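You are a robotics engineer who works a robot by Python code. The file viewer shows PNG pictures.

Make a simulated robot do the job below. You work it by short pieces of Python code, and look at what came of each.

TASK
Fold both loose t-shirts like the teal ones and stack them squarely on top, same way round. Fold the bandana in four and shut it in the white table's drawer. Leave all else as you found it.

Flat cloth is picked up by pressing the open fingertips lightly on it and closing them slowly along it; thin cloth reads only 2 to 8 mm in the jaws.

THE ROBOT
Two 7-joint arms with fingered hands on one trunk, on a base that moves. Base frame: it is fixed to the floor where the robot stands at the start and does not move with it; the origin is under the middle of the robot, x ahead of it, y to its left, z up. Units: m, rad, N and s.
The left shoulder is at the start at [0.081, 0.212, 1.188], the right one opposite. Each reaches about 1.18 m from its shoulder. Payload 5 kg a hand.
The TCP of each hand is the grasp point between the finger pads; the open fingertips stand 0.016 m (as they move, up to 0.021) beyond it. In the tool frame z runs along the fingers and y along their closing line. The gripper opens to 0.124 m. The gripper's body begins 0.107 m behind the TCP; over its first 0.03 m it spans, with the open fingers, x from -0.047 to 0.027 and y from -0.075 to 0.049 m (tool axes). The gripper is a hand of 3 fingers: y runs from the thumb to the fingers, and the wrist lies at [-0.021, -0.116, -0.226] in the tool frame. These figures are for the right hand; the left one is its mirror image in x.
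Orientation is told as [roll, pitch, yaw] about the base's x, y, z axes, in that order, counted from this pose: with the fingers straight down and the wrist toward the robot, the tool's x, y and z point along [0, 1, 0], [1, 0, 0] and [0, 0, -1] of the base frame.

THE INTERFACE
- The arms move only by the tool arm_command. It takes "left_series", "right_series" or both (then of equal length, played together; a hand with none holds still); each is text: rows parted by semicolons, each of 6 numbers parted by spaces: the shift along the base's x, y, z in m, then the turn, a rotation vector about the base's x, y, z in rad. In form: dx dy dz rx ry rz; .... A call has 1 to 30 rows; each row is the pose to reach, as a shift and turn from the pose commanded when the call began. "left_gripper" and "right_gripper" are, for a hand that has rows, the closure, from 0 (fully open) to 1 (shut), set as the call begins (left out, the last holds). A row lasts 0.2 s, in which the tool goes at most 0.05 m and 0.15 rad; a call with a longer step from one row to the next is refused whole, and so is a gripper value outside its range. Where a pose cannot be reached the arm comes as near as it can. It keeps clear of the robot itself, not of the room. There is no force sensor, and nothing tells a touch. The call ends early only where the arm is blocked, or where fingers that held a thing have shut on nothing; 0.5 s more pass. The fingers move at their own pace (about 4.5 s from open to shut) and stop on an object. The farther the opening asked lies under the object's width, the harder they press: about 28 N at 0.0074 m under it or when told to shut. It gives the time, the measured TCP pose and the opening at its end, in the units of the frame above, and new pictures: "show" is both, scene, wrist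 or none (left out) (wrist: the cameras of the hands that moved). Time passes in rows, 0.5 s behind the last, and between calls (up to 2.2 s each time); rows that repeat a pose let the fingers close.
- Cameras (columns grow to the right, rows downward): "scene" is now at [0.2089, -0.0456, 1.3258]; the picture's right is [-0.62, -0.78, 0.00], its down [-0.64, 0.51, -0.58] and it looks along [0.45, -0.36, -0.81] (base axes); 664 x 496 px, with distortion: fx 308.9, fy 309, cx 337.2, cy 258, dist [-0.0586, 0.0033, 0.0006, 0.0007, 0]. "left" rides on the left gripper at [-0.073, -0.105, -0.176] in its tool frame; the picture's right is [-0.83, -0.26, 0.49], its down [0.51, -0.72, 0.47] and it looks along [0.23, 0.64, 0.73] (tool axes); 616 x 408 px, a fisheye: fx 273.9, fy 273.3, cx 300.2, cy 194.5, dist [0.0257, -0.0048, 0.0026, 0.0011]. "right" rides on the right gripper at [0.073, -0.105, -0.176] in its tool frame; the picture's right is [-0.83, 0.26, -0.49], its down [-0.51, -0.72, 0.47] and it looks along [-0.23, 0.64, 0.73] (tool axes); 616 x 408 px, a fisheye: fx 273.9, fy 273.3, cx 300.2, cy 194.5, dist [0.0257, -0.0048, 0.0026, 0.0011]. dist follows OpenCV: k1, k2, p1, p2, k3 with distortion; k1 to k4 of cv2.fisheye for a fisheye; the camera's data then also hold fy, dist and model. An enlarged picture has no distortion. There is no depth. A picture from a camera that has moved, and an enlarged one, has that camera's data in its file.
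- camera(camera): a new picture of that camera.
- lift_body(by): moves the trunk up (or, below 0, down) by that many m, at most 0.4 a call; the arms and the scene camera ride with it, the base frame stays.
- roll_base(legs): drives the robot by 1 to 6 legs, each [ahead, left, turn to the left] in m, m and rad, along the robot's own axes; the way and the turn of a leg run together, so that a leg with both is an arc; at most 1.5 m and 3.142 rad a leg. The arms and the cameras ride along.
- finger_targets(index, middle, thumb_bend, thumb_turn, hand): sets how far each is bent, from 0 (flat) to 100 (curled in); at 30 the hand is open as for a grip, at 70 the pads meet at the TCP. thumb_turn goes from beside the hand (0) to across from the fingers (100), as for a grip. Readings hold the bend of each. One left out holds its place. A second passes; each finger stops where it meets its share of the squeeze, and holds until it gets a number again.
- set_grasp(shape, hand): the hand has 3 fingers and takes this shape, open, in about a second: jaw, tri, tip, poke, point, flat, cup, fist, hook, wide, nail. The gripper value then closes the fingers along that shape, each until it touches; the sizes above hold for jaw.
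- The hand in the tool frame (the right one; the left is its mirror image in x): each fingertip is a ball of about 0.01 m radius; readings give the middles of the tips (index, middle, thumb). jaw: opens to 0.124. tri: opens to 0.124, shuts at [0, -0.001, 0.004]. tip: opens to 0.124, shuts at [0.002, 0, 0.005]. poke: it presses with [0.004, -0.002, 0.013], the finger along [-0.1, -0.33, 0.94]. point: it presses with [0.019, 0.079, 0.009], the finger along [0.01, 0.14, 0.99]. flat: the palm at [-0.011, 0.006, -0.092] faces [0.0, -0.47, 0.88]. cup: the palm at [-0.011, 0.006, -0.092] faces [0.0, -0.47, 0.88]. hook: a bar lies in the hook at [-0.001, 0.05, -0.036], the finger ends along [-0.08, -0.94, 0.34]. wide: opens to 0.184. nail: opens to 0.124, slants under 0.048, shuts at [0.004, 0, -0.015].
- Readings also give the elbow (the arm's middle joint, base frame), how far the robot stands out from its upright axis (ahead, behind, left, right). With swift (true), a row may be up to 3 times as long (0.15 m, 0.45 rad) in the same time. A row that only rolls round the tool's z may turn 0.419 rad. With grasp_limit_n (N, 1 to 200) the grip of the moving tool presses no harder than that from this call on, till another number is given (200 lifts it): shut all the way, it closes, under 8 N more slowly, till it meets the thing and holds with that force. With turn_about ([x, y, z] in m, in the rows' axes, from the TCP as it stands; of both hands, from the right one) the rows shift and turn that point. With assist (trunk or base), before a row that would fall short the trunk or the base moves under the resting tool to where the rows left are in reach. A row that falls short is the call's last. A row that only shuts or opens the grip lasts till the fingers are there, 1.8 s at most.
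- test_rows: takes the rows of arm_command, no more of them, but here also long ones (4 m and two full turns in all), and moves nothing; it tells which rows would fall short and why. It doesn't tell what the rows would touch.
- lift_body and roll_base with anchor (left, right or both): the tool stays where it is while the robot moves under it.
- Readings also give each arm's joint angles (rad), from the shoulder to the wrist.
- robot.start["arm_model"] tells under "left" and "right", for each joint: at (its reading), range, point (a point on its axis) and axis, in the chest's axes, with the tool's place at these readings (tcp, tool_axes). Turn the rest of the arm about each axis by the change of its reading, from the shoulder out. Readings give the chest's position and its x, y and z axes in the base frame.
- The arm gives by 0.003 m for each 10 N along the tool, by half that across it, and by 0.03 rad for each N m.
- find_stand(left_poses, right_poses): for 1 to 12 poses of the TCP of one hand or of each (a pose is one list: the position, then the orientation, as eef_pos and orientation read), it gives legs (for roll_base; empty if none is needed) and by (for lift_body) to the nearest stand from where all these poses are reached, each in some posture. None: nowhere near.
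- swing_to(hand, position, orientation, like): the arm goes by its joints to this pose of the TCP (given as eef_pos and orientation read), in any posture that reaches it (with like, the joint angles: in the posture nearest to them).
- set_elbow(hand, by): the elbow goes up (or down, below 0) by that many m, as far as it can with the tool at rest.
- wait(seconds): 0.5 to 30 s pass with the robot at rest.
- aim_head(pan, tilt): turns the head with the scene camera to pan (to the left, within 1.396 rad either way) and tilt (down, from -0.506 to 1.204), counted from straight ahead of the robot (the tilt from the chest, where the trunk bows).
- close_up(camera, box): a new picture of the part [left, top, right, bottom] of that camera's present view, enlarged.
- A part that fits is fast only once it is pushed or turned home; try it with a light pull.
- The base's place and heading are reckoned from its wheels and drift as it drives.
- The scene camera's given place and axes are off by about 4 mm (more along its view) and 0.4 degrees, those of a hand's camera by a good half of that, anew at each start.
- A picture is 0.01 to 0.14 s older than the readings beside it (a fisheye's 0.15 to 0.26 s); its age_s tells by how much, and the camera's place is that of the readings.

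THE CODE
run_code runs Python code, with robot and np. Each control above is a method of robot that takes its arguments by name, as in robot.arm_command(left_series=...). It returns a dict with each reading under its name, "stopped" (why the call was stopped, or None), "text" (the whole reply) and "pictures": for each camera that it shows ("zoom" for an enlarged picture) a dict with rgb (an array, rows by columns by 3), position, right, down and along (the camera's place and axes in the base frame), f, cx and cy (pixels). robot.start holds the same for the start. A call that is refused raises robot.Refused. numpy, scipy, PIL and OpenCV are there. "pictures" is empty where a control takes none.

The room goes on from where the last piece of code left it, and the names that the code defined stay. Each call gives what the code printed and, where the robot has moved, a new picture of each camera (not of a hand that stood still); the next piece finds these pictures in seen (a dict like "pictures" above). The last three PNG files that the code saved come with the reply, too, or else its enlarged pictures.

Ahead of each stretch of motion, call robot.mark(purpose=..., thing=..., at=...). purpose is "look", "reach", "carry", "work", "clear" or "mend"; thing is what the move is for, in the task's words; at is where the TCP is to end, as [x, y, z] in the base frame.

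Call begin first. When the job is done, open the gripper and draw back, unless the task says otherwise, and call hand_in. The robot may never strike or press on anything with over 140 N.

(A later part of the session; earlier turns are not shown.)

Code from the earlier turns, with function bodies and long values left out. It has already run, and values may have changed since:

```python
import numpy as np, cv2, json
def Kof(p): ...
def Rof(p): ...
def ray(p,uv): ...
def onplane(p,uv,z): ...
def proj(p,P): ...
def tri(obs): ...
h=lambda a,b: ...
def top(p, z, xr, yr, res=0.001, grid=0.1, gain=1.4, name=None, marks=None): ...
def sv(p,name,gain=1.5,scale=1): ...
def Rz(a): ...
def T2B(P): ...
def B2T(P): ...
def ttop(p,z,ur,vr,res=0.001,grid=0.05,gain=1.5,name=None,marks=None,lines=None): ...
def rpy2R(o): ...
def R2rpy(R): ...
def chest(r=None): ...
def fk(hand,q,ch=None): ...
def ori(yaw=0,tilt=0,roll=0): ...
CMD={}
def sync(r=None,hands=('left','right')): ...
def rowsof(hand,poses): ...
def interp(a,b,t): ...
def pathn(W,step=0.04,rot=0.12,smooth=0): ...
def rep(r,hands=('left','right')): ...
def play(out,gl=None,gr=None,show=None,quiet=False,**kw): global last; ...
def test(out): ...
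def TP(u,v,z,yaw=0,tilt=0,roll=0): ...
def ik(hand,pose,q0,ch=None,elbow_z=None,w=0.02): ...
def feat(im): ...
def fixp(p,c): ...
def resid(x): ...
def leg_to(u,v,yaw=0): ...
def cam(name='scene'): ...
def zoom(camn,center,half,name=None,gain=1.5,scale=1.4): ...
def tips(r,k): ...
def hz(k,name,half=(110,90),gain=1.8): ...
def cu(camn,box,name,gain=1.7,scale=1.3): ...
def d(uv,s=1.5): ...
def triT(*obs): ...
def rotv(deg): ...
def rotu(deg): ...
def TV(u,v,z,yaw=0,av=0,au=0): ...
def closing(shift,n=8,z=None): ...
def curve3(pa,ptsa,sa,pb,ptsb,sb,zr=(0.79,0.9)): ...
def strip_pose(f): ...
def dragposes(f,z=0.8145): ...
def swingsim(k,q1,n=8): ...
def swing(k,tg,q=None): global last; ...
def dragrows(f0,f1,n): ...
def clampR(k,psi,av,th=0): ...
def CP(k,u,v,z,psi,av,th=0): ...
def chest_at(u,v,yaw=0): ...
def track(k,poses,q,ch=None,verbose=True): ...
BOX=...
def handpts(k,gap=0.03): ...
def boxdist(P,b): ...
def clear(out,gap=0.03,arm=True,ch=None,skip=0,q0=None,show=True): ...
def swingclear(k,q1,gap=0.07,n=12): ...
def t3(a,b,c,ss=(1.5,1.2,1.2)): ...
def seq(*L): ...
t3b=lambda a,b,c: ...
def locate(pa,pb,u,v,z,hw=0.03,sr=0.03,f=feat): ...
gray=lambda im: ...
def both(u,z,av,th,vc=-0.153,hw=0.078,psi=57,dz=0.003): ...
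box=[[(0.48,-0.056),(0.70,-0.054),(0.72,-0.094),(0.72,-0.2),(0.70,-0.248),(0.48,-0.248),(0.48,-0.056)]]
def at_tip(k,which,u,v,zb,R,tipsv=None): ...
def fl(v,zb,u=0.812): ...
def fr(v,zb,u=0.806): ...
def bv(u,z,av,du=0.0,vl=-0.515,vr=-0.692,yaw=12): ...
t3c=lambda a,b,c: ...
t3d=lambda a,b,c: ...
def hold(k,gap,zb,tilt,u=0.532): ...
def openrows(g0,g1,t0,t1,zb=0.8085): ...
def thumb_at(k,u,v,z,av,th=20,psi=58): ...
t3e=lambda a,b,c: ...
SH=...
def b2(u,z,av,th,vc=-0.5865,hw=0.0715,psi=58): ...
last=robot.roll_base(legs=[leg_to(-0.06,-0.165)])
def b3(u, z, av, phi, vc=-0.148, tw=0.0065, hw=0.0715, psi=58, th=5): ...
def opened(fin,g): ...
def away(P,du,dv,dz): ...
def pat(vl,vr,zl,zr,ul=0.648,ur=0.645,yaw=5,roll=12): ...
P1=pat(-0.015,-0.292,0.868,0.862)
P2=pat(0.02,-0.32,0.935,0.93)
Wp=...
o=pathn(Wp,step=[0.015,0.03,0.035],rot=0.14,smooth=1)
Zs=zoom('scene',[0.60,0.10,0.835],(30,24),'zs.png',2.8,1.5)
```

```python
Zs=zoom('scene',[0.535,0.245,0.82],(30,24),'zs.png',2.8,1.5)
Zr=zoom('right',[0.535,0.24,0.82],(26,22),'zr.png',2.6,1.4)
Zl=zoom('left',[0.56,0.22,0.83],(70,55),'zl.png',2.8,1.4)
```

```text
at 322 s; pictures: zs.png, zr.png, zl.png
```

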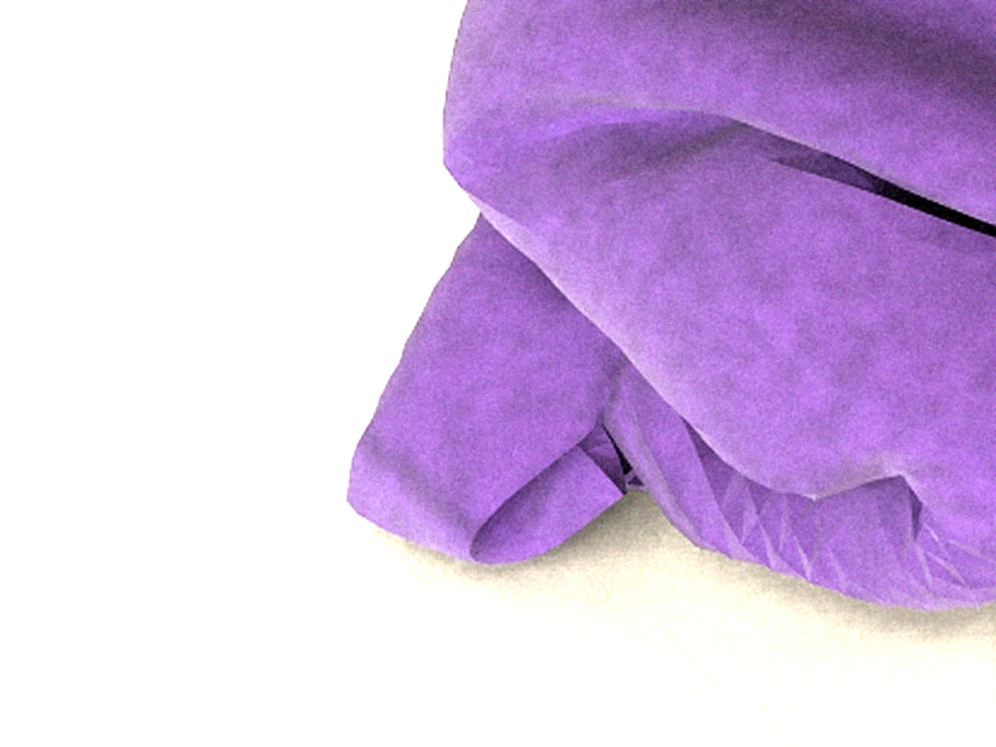

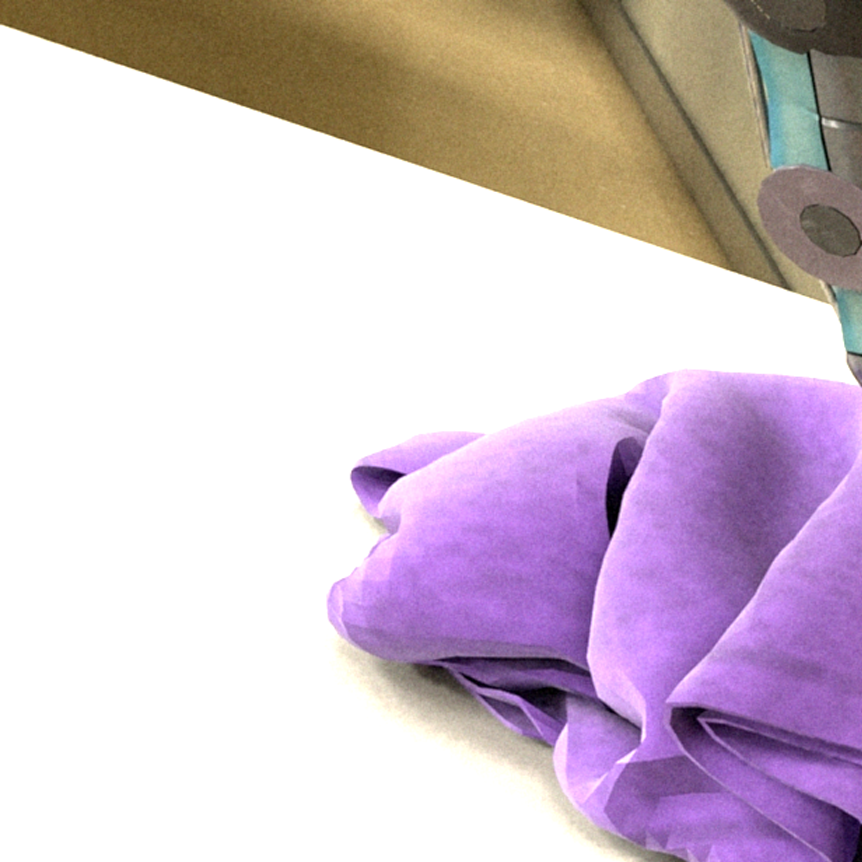

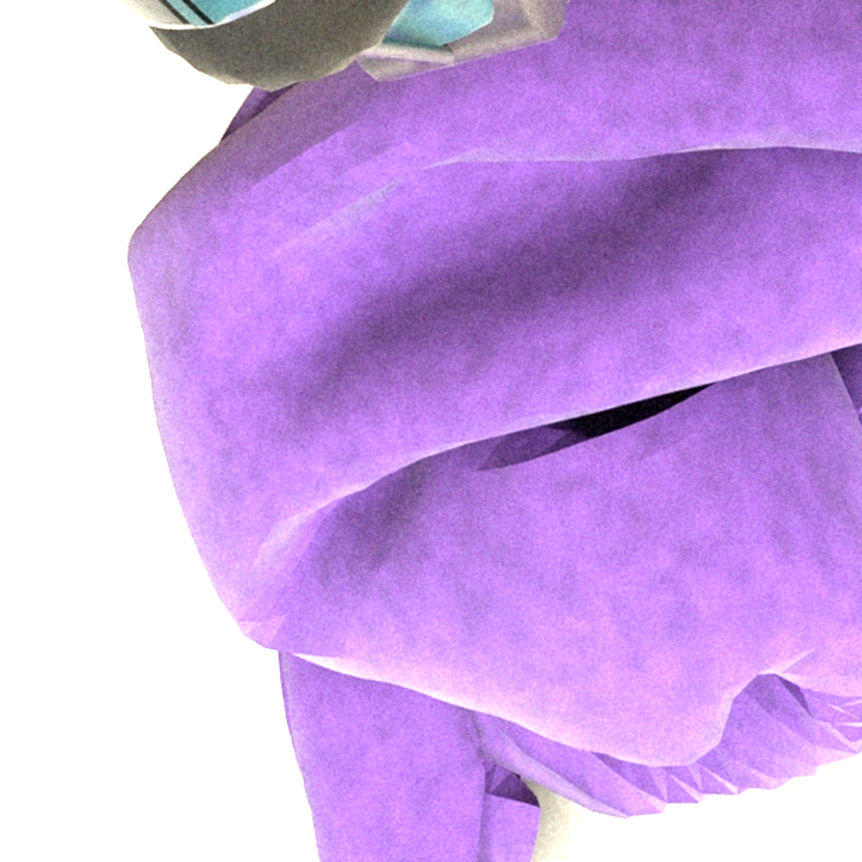

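```python
print('left piece: loop end',t3((472,552),(352,472),None,(1.5,1.4,1.4)))
print('left piece: armpit?',t3((605,425),None,(483,760),(1.5,1.4,1.4)))
print('left piece: corner',t3((622,495),None,(538,805),(1.5,1.4,1.4)))
print('left piece: left root',t3((481,215),None,(280,655),(1.5,1.4,1.4)))
for uv in ((350,495),(358,445),(475,562),(545,555)): print(uv,B2T(onplane(Zs,[d(uv,1.5)],0.822)).round(3))
ZsL,ZrL,ZlL=Zs,Zr,Zl
Zr=zoom('right',[0.60,0.10,0.835],(26,22),None); Zs=zoom('scene',[0.60,0.10,0.835],(30,24),None); Zl=zoom('left',[0.60,0.10,0.835],(55,50),None)
S=(1.5,1.6,1.6)
print('cuff top corner',t3((672,88),(875,458),(350,27),S))
print('inner lip',t3((650,130),(822,490),(345,70),S))
print('outer lip',t3((722,120),(925,520),(400,35),S))
print('notch',t3((505,90),(880,445),(143,180),S))
print('low end',t3((772,615),None,(812,475),S),t3((882,412),None,(655,220),S))
print('hem V',t3((455,683),(25,400),(785,820),S),'hem U',t3((657,298),(650,530),(492,243),S))
```

```text
left piece: loop end (array([0.5132, 0.2494, 0.8051]), array([0.0003, 0.0003]))
left piece: armpit? (array([0.5328, 0.2352, 0.8096]), array([0.0011, 0.0011]))
left piece: corner (array([0.5251, 0.2327, 0.8018]), array([0.0005, 0.0005]))
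left piece: left root (array([0.557 , 0.2535, 0.8319]), array([0.0018, 0.0018]))
(350, 495) [[0.512 0.259 0.822]]
(358, 445) [[0.521 0.262 0.822]]
(475, 562) [[0.501 0.236 0.822]]
(545, 555) [[0.502 0.227 0.822]]
cuff top corner (array([0.6286, 0.0733, 0.8722]), array([0.0019, 0.0021, 0.0024]))
inner lip (array([0.6268, 0.0778, 0.8644]), array([0.0013, 0.0044, 0.0045]))
outer lip (array([0.6321, 0.0687, 0.8633]), array([0.0027, 0.0024, 0.0014]))
notch (array([0.6426, 0.1076, 0.8568]), array([0.0028, 0.0021, 0.0031]))
low end (array([0.5847, 0.0664, 0.7947]), array([0.0004, 0.0004])) (array([0.6271, 0.0567, 0.7935]), array([0.0003, 0.0003]))
hem V (array([0.5413, 0.0955, 0.8407]), array([0.0025, 0.0014, 0.0013])) hem U (array([0.6058, 0.0774, 0.8499]), array([0.0025, 0.0019, 0.0027]))
at 322 s; pictures: 739_zoom.png, 742_zoom.png, 745_zoom.png
```

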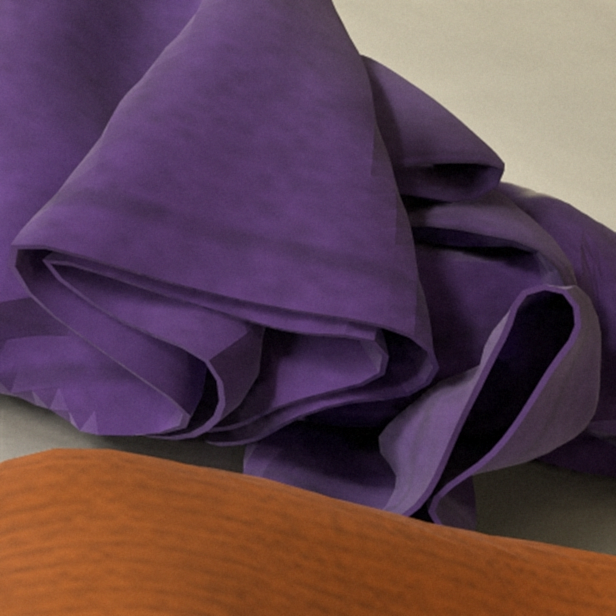

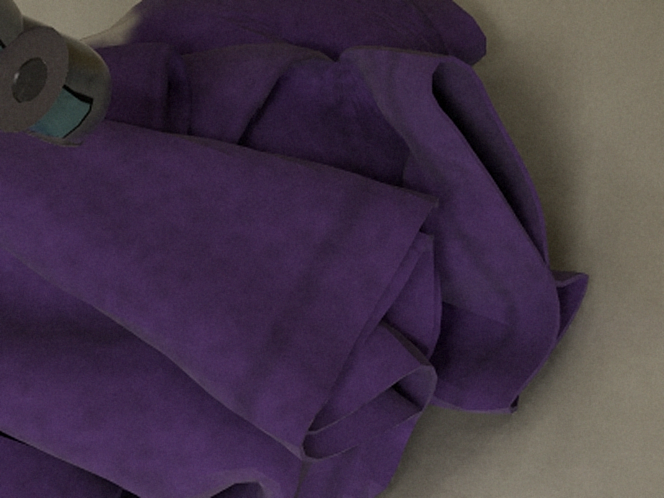

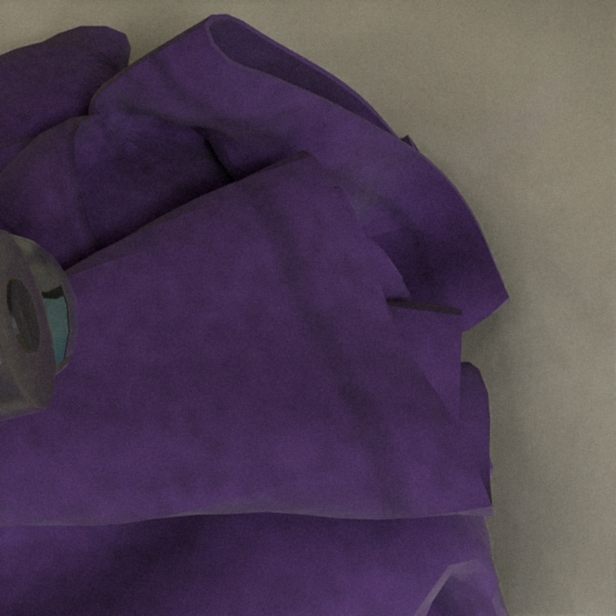

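```python
def FT(k,gap):
    T=SH[k].copy(); T[:2,1]=gap/2+0.01; T[2,1]=-gap/2-0.011; return T
Rg=ori(-24,0)
g0=at_tip('left','t',0.616,0.090,0.846-0.01,Rg,FT('left',0.04))
pre=(g0[0]+np.array([0,0,0.04]),Rg)
o=pathn({'left':[pre,g0]},step=[0.014,0.01],rot=0.06); test(o)
robot.mark(purpose='reach',thing='purple t-shirt, sleeve cuff',at=[float(x) for x in g0[0]])
play(o,gl=0.68)
Zs=zoom('scene',[0.62,0.09,0.85],(40,30),'zs.png',2.3,1.5)
Zr=zoom('right',[0.62,0.09,0.85],(34,28),'zr.png',2.2,1.4)
print(tips(last,'left'))
```

```text
10 rows: every row is in reach
left fingertips at the last pose, as now bent (base frame): [[0.651, 0.138, 0.845], [0.658, 0.162, 0.845], [0.581, 0.167, 0.847]]
left T [0.6439 0.0754 0.8499] err [-0.0001 -0.002  -0.0001] rot 0.003 gap 0.0396 bend [57.0, 57.0, 57.0, 100.0] q [2.103, 1.018, -2.143, 1.925, 0.895, -0.59, 0.888] elbow [0.28 0.43 1.28]
[[0.6671 0.0559 0.8448]
 [0.6777 0.0774 0.8453]
 [0.6159 0.0881 0.847 ]]
at 325 s; pictures: scene, left, zs.png, zr.png
```

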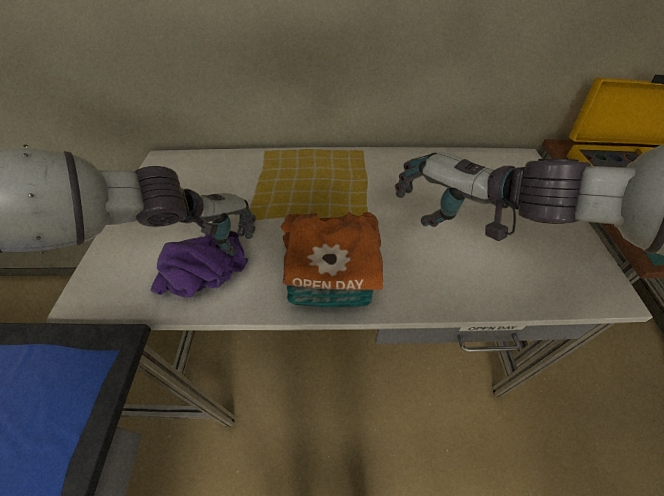

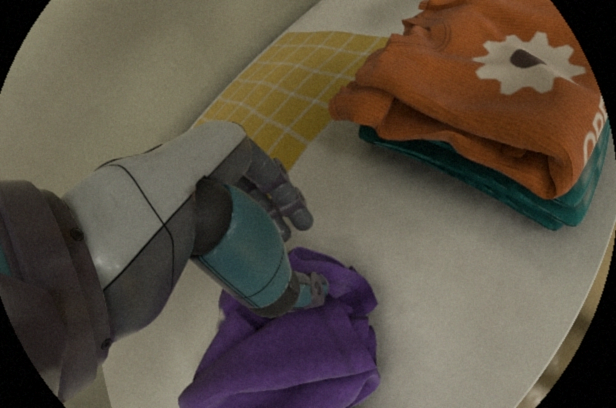

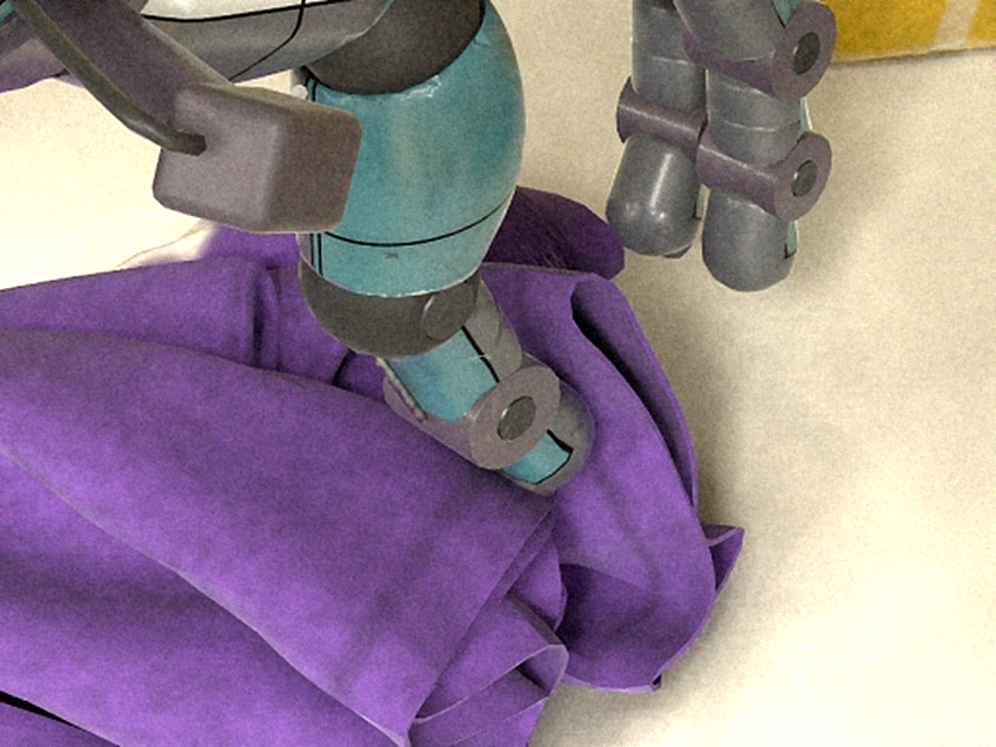

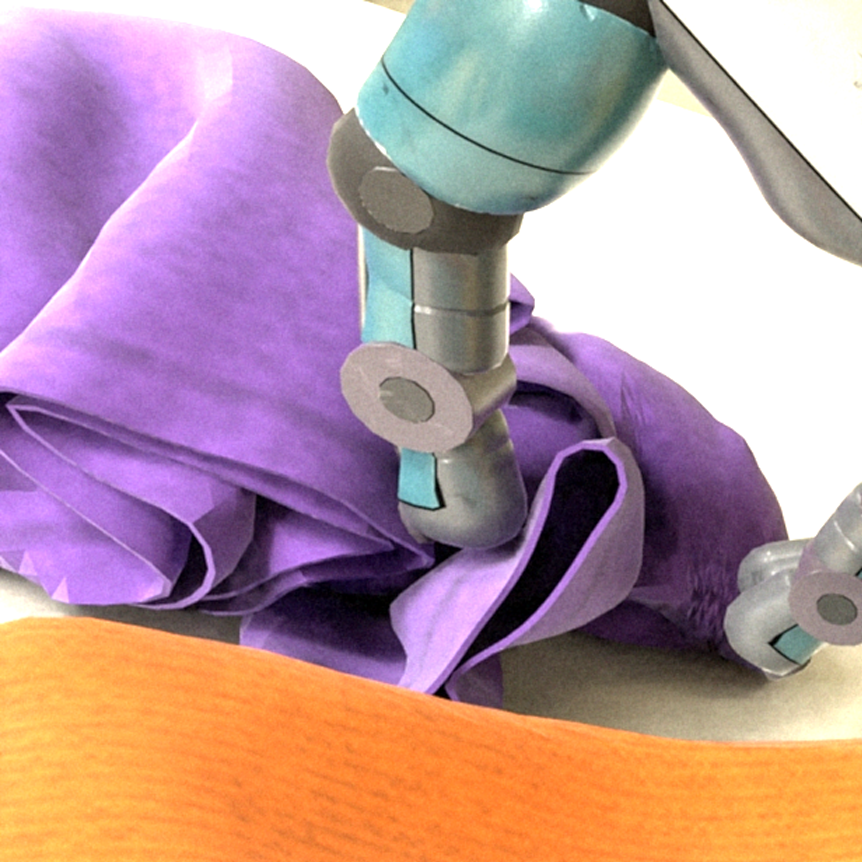

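```python
play(closing({'left':-0.018},n=10),gl=1.0,quiet=True)
Zr=zoom('right',[0.62,0.09,0.85],(34,28),'zr0.png',2.2,1.2)
p0,R0_=CMD['left']
robot.mark(purpose='carry',thing='purple t-shirt, lift it by the sleeve to shake it out',at=[float(x) for x in T2B([0.60,0.10,1.5])])
o=pathn({'left':[(p0+np.array([0,0,0.03]),R0_),(T2B([0.63,0.08,0.98]),R0_)]},step=[0.01,0.025])
play(o)
Zs=zoom('scene',[0.61,0.13,0.89],(70,55),'zs.png',2.3,1.5)
Zr=zoom('right',[0.62,0.11,0.90],(65,55),'zr.png',2.2,1.4)
```

```text
left T [0.63   0.0784 0.9804] err [ 0.0002 -0.0016  0.0004] rot 0.000 gap 0.0 bend [69.0, 72.0, 70.0, 100.0] q [2.34, 1.1, -2.129, 2.042, 1.168, -0.737, 0.721] elbow [0.24 0.45 1.33]
at 331 s; pictures: scene, left, zr0.png, zs.png, zr.png
```

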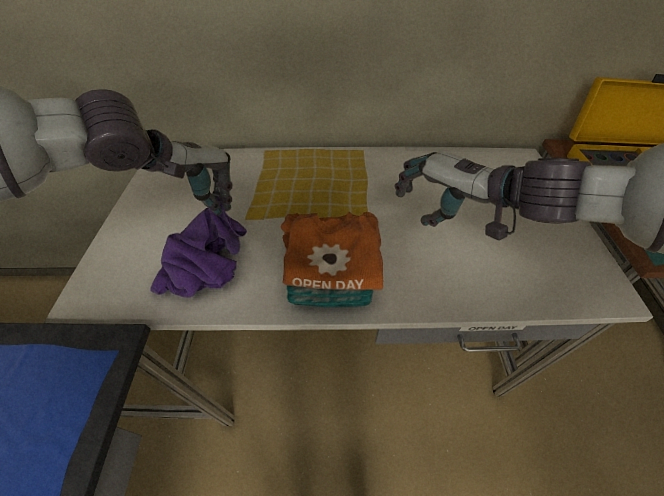

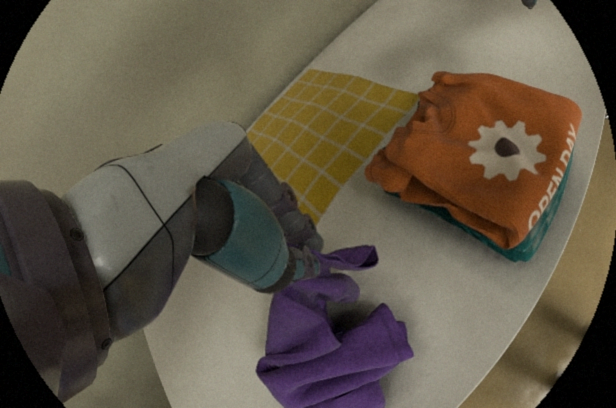

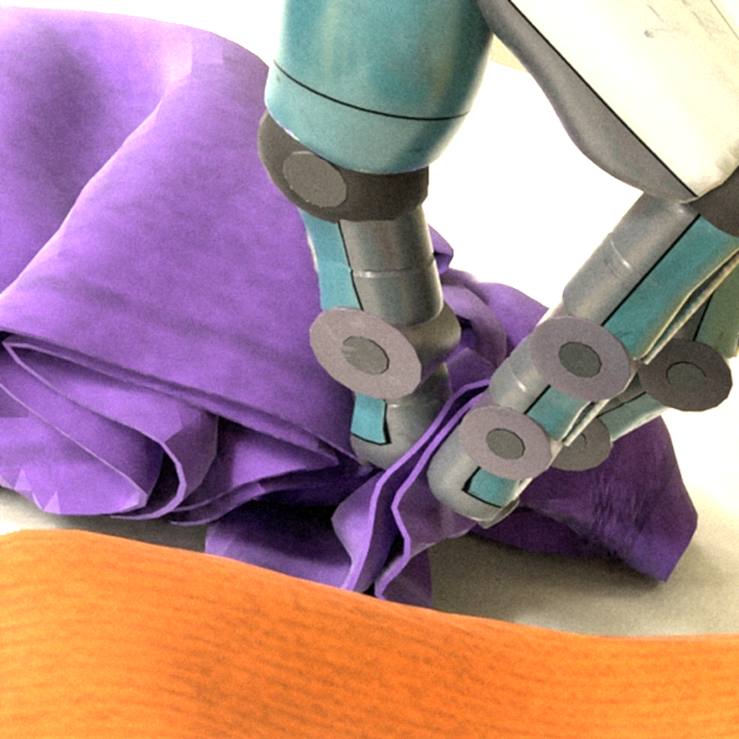

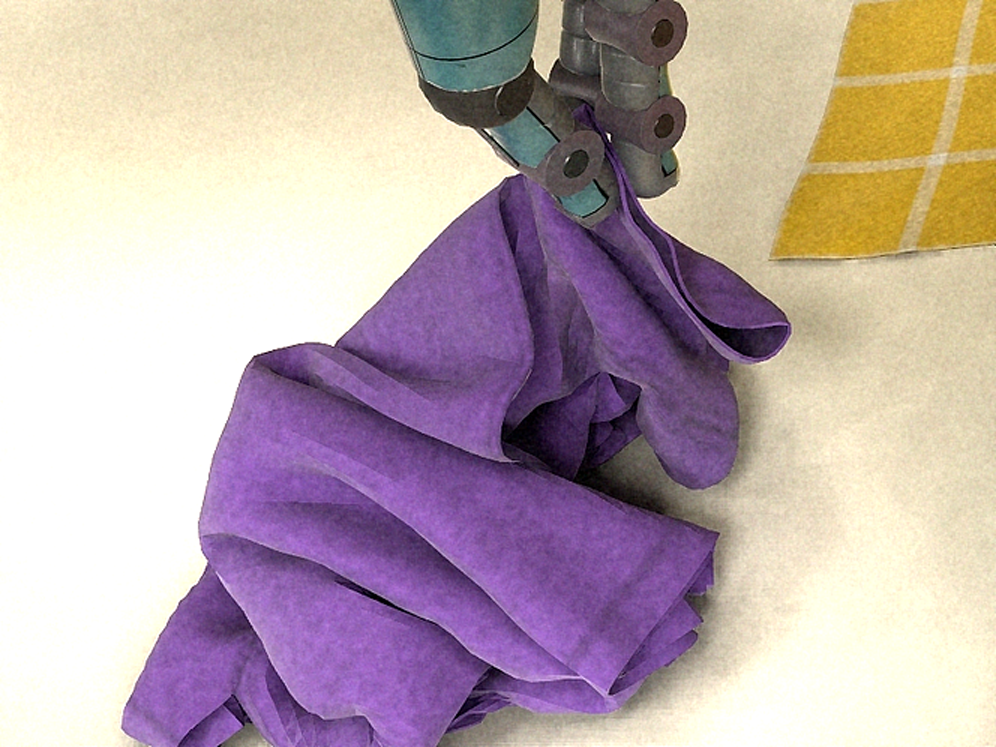

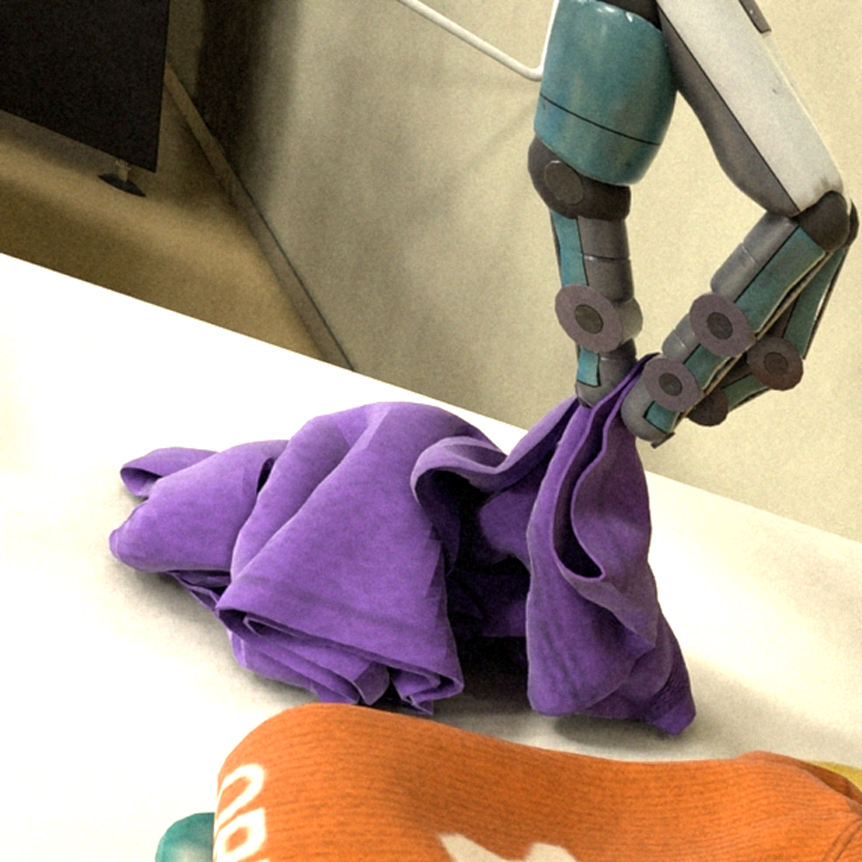

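```python
def HR(k,lean,yaw=0,tilt=0): 
    s=1 if k=='left' else -1
    return Rz(np.radians(-s*yaw))@rotu(-s*lean)@ori(0,tilt)
Wl={'left':[(T2B([0.615,0.125,1.15]),HR('left',22,14,8)),(T2B([0.60,0.14,1.35]),HR('left',45,8,14)),(T2B([0.59,0.13,1.55]),HR('left',62,5,18))]}
o=pathn(Wl,step=0.03,smooth=1); test(o); clear(o,gap=0.004)
```

```text
20 rows: every row is in reach
left fingertips at the last pose, as now bent (base frame): [[0.562, 0.194, 1.556], [0.559, 0.205, 1.534], [0.548, 0.194, 1.546]]
left clear {} ik worst 0.0 q end [ 2.81  1.34 -1.72  1.86  1.99 -0.83  1.14]
at 331 s; pictures: scene
```

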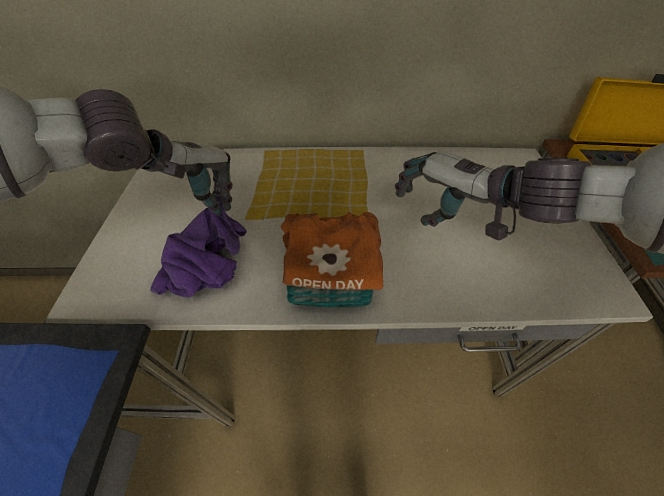

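```python
play(o)
Zs=zoom('scene',[0.59,0.13,1.12],(150,130),'zs.png',2.0,1.4)
Zr=zoom('right',[0.59,0.13,1.2],(150,150),'zr.png',2.0,1.4)
```

```text
left T [0.59   0.1282 1.5505] err [ 0.0003 -0.0018  0.0005] rot 0.007 gap 0.0 bend [69.0, 72.0, 70.0, 100.0] q [2.653, 1.342, -1.532, 1.859, 1.951, -0.866, 1.155] elbow [0.12 0.5  1.36]
at 337 s; pictures: scene, left, zs.png, zr.png
```

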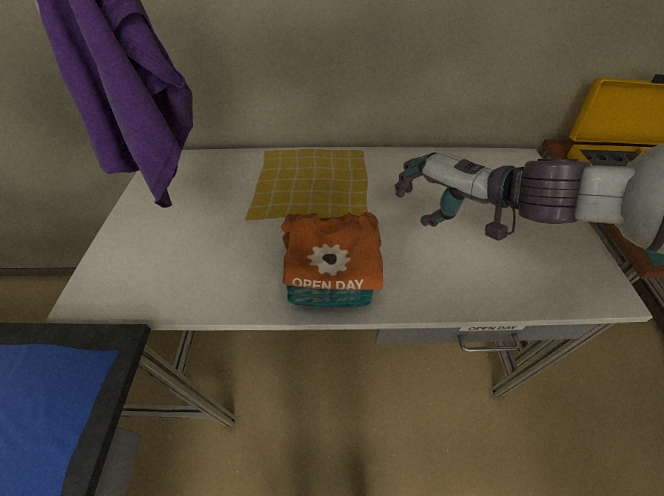

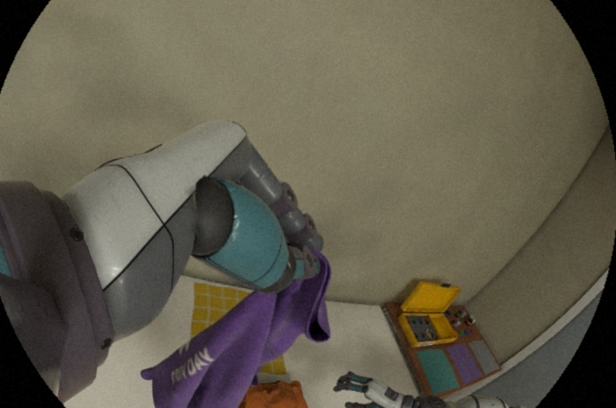

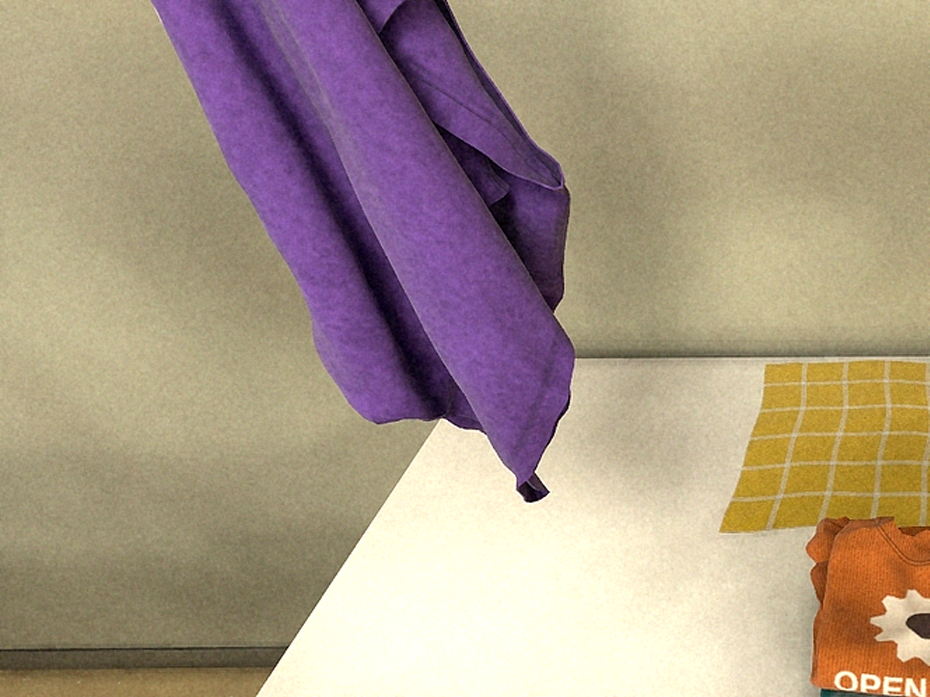

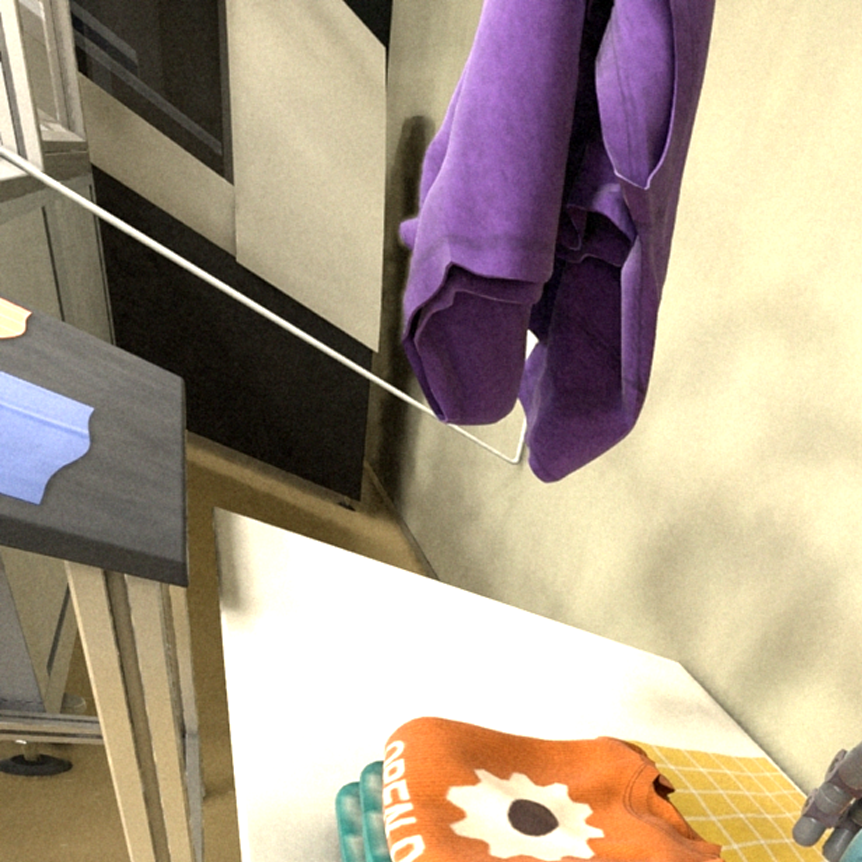

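```python
robot.mark(purpose='carry',thing='purple t-shirt to the free part of the table',at=[float(x) for x in T2B([0.58,-0.47,1.45])])
last=robot.roll_base(legs=[leg_to(-0.06,-0.59)]); sync(); rep(last)
Wl={'left':[(T2B([0.60,-0.50,1.44]),HR('left',62,5,18))]}
o=pathn(Wl,step=0.025,smooth=1); test(o); clear(o,gap=0.004)
```

```text
left T [ 0.5876 -0.2797  1.5498] err [0. 0. 0.] rot 0.000 gap 0.0 bend [69.0, 72.0, 70.0, 100.0] q [2.653, 1.34, -1.532, 1.857, 1.955, -0.869, 1.161] elbow [0.11 0.09 1.36]
right T [ 0.62   -0.7392  0.9902] err [0. 0. 0.] rot 0.000 gap 0.0556 bend [52.0, 52.0, 52.0, 100.0] q [2.255, 1.131, -2.175, 2.149, 0.354, -0.3, 1.23] elbow [ 0.23 -1.21  1.31]
10 rows: every row is in reach
left fingertips at the last pose, as now bent (base frame): [[0.665, -0.429, 1.448], [0.661, -0.417, 1.425], [0.651, -0.428, 1.436]]
left clear {} ik worst 0.0 q end [ 2.56  1.12 -1.64  2.16  1.28 -0.66  1.91]
at 341 s; pictures: scene, right, left
```

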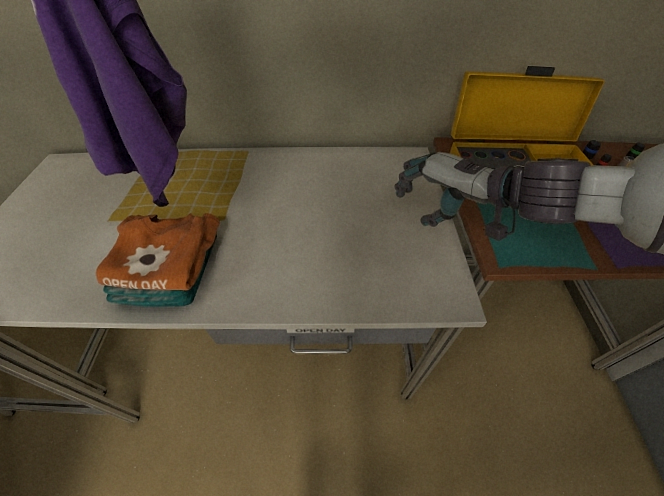

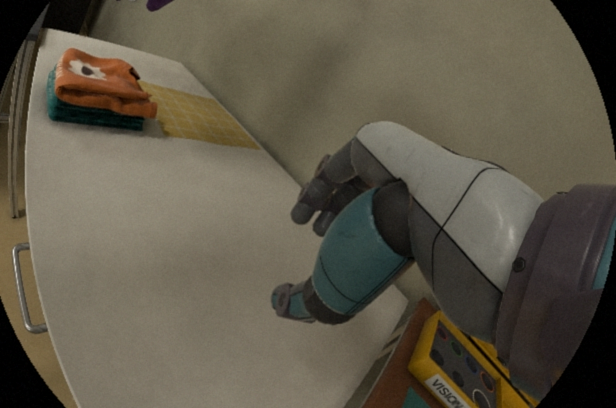

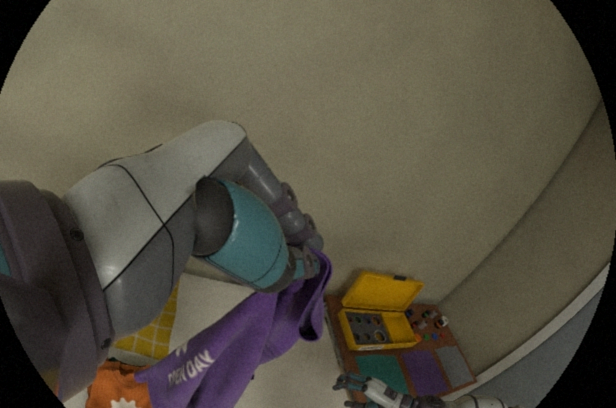

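```python
Wl={'left':[(T2B([0.62,-0.50,1.42]),HR('left',62,5,18))],'right':[(T2B([0.60,-0.75,1.08]),HR('right',75,12,10))]}
o=pathn(Wl,step=0.025,smooth=1); test(o); clear(o,gap=0.056)
play(o)
last=robot.aim_head(pan=0,tilt=0.55)
Zs=zoom('scene',[0.62,-0.50,1.16],(120,170),'zs.png',2.0,1.5)
Zr=zoom('right',[0.62,-0.50,1.12],(150,150),'zr.png',2.2,1.4)
```

```text
12 rows: every row is in reach
left fingertips at the last pose, as now bent (base frame): [[0.685, -0.426, 1.428], [0.681, -0.414, 1.405], [0.67, -0.425, 1.416]]
right fingertips at the last pose, as now bent (base frame): [[0.732, -0.654, 1.088], [0.734, -0.66, 1.066], [0.659, -0.673, 1.077]]
left clear {} ik worst 0.0 q end [ 2.51  1.11 -1.66  2.14  1.23 -0.62  1.92]
right clear {} ik worst 0.0 q end [ 2.34  1.22 -2.34  2.03  0.96  0.31  1.83]
left T [ 0.6195 -0.5013  1.4205] err [-0.0003 -0.0013  0.0005] rot 0.003 gap 0.0 bend [69.0, 72.0, 70.0, 100.0] q [2.477, 1.108, -1.607, 2.14, 1.241, -0.644, 1.899] elbow [0.22 0.04 1.38]
right T [ 0.6009 -0.7516  1.0794] err [ 0.0011 -0.0014 -0.0006] rot 0.005 gap 0.0556 bend [52.0, 52.0, 52.0, 100.0] q [2.236, 1.25, -2.213, 2.028, 0.817, 0.276, 1.96] elbow [ 0.18 -1.24  1.29]
at 349 s; pictures: scene, right, left, zs.png, zr.png
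```

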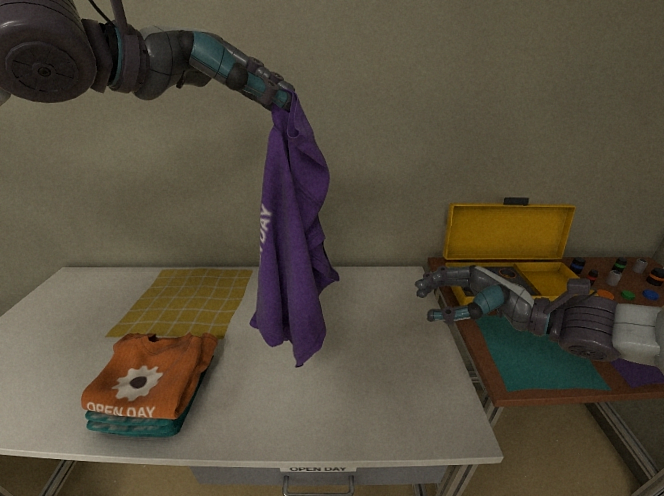

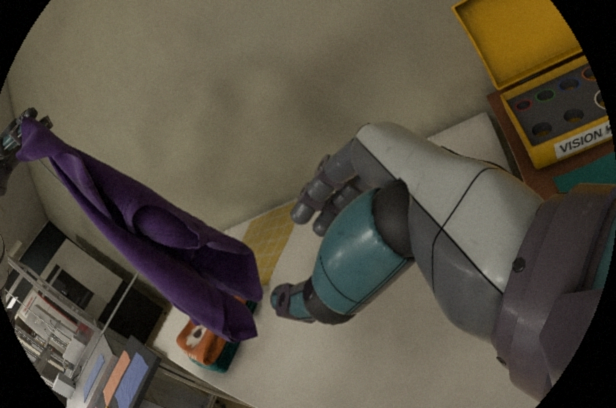

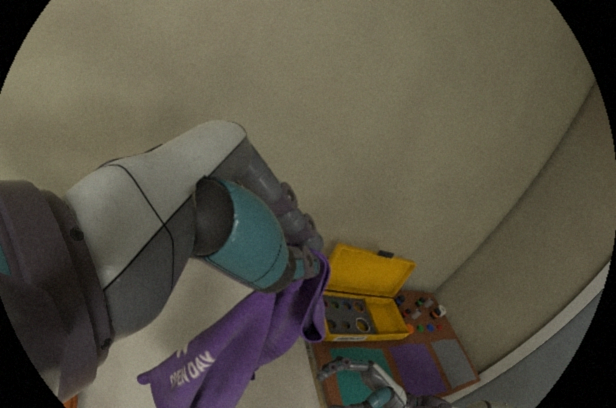

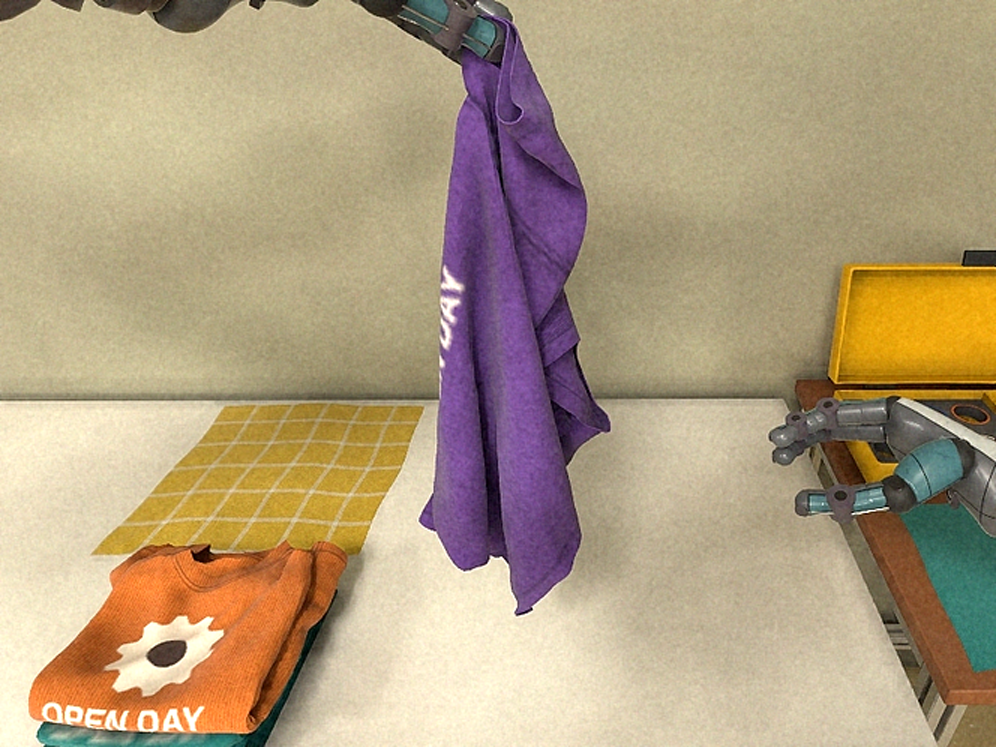

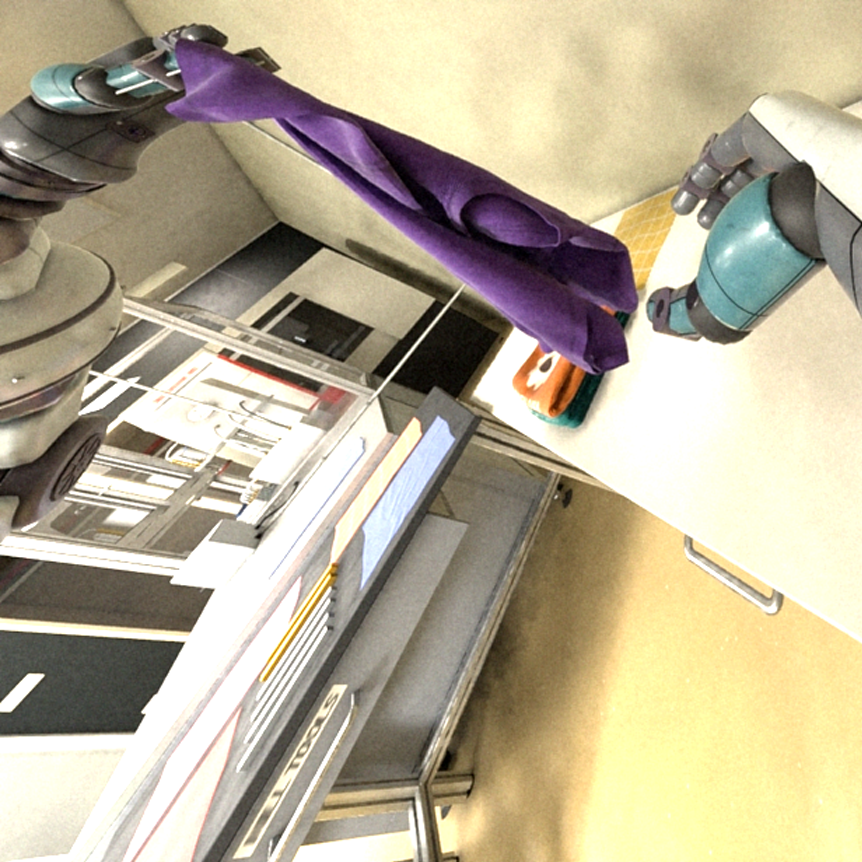

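```python
Zs=zoom('scene',[0.62,-0.50,1.06],(62,75),'zs.png',2.8,1.9)
Zr=zoom('right',[0.62,-0.51,1.06],(72,70),'zr.png',3.0,1.6)
Zl=zoom('left',[0.62,-0.48,1.15],(110,90),'zl.png',2.6,1.4)
```

```text
at 350 s; pictures: zs.png, zr.png, zl.png
```

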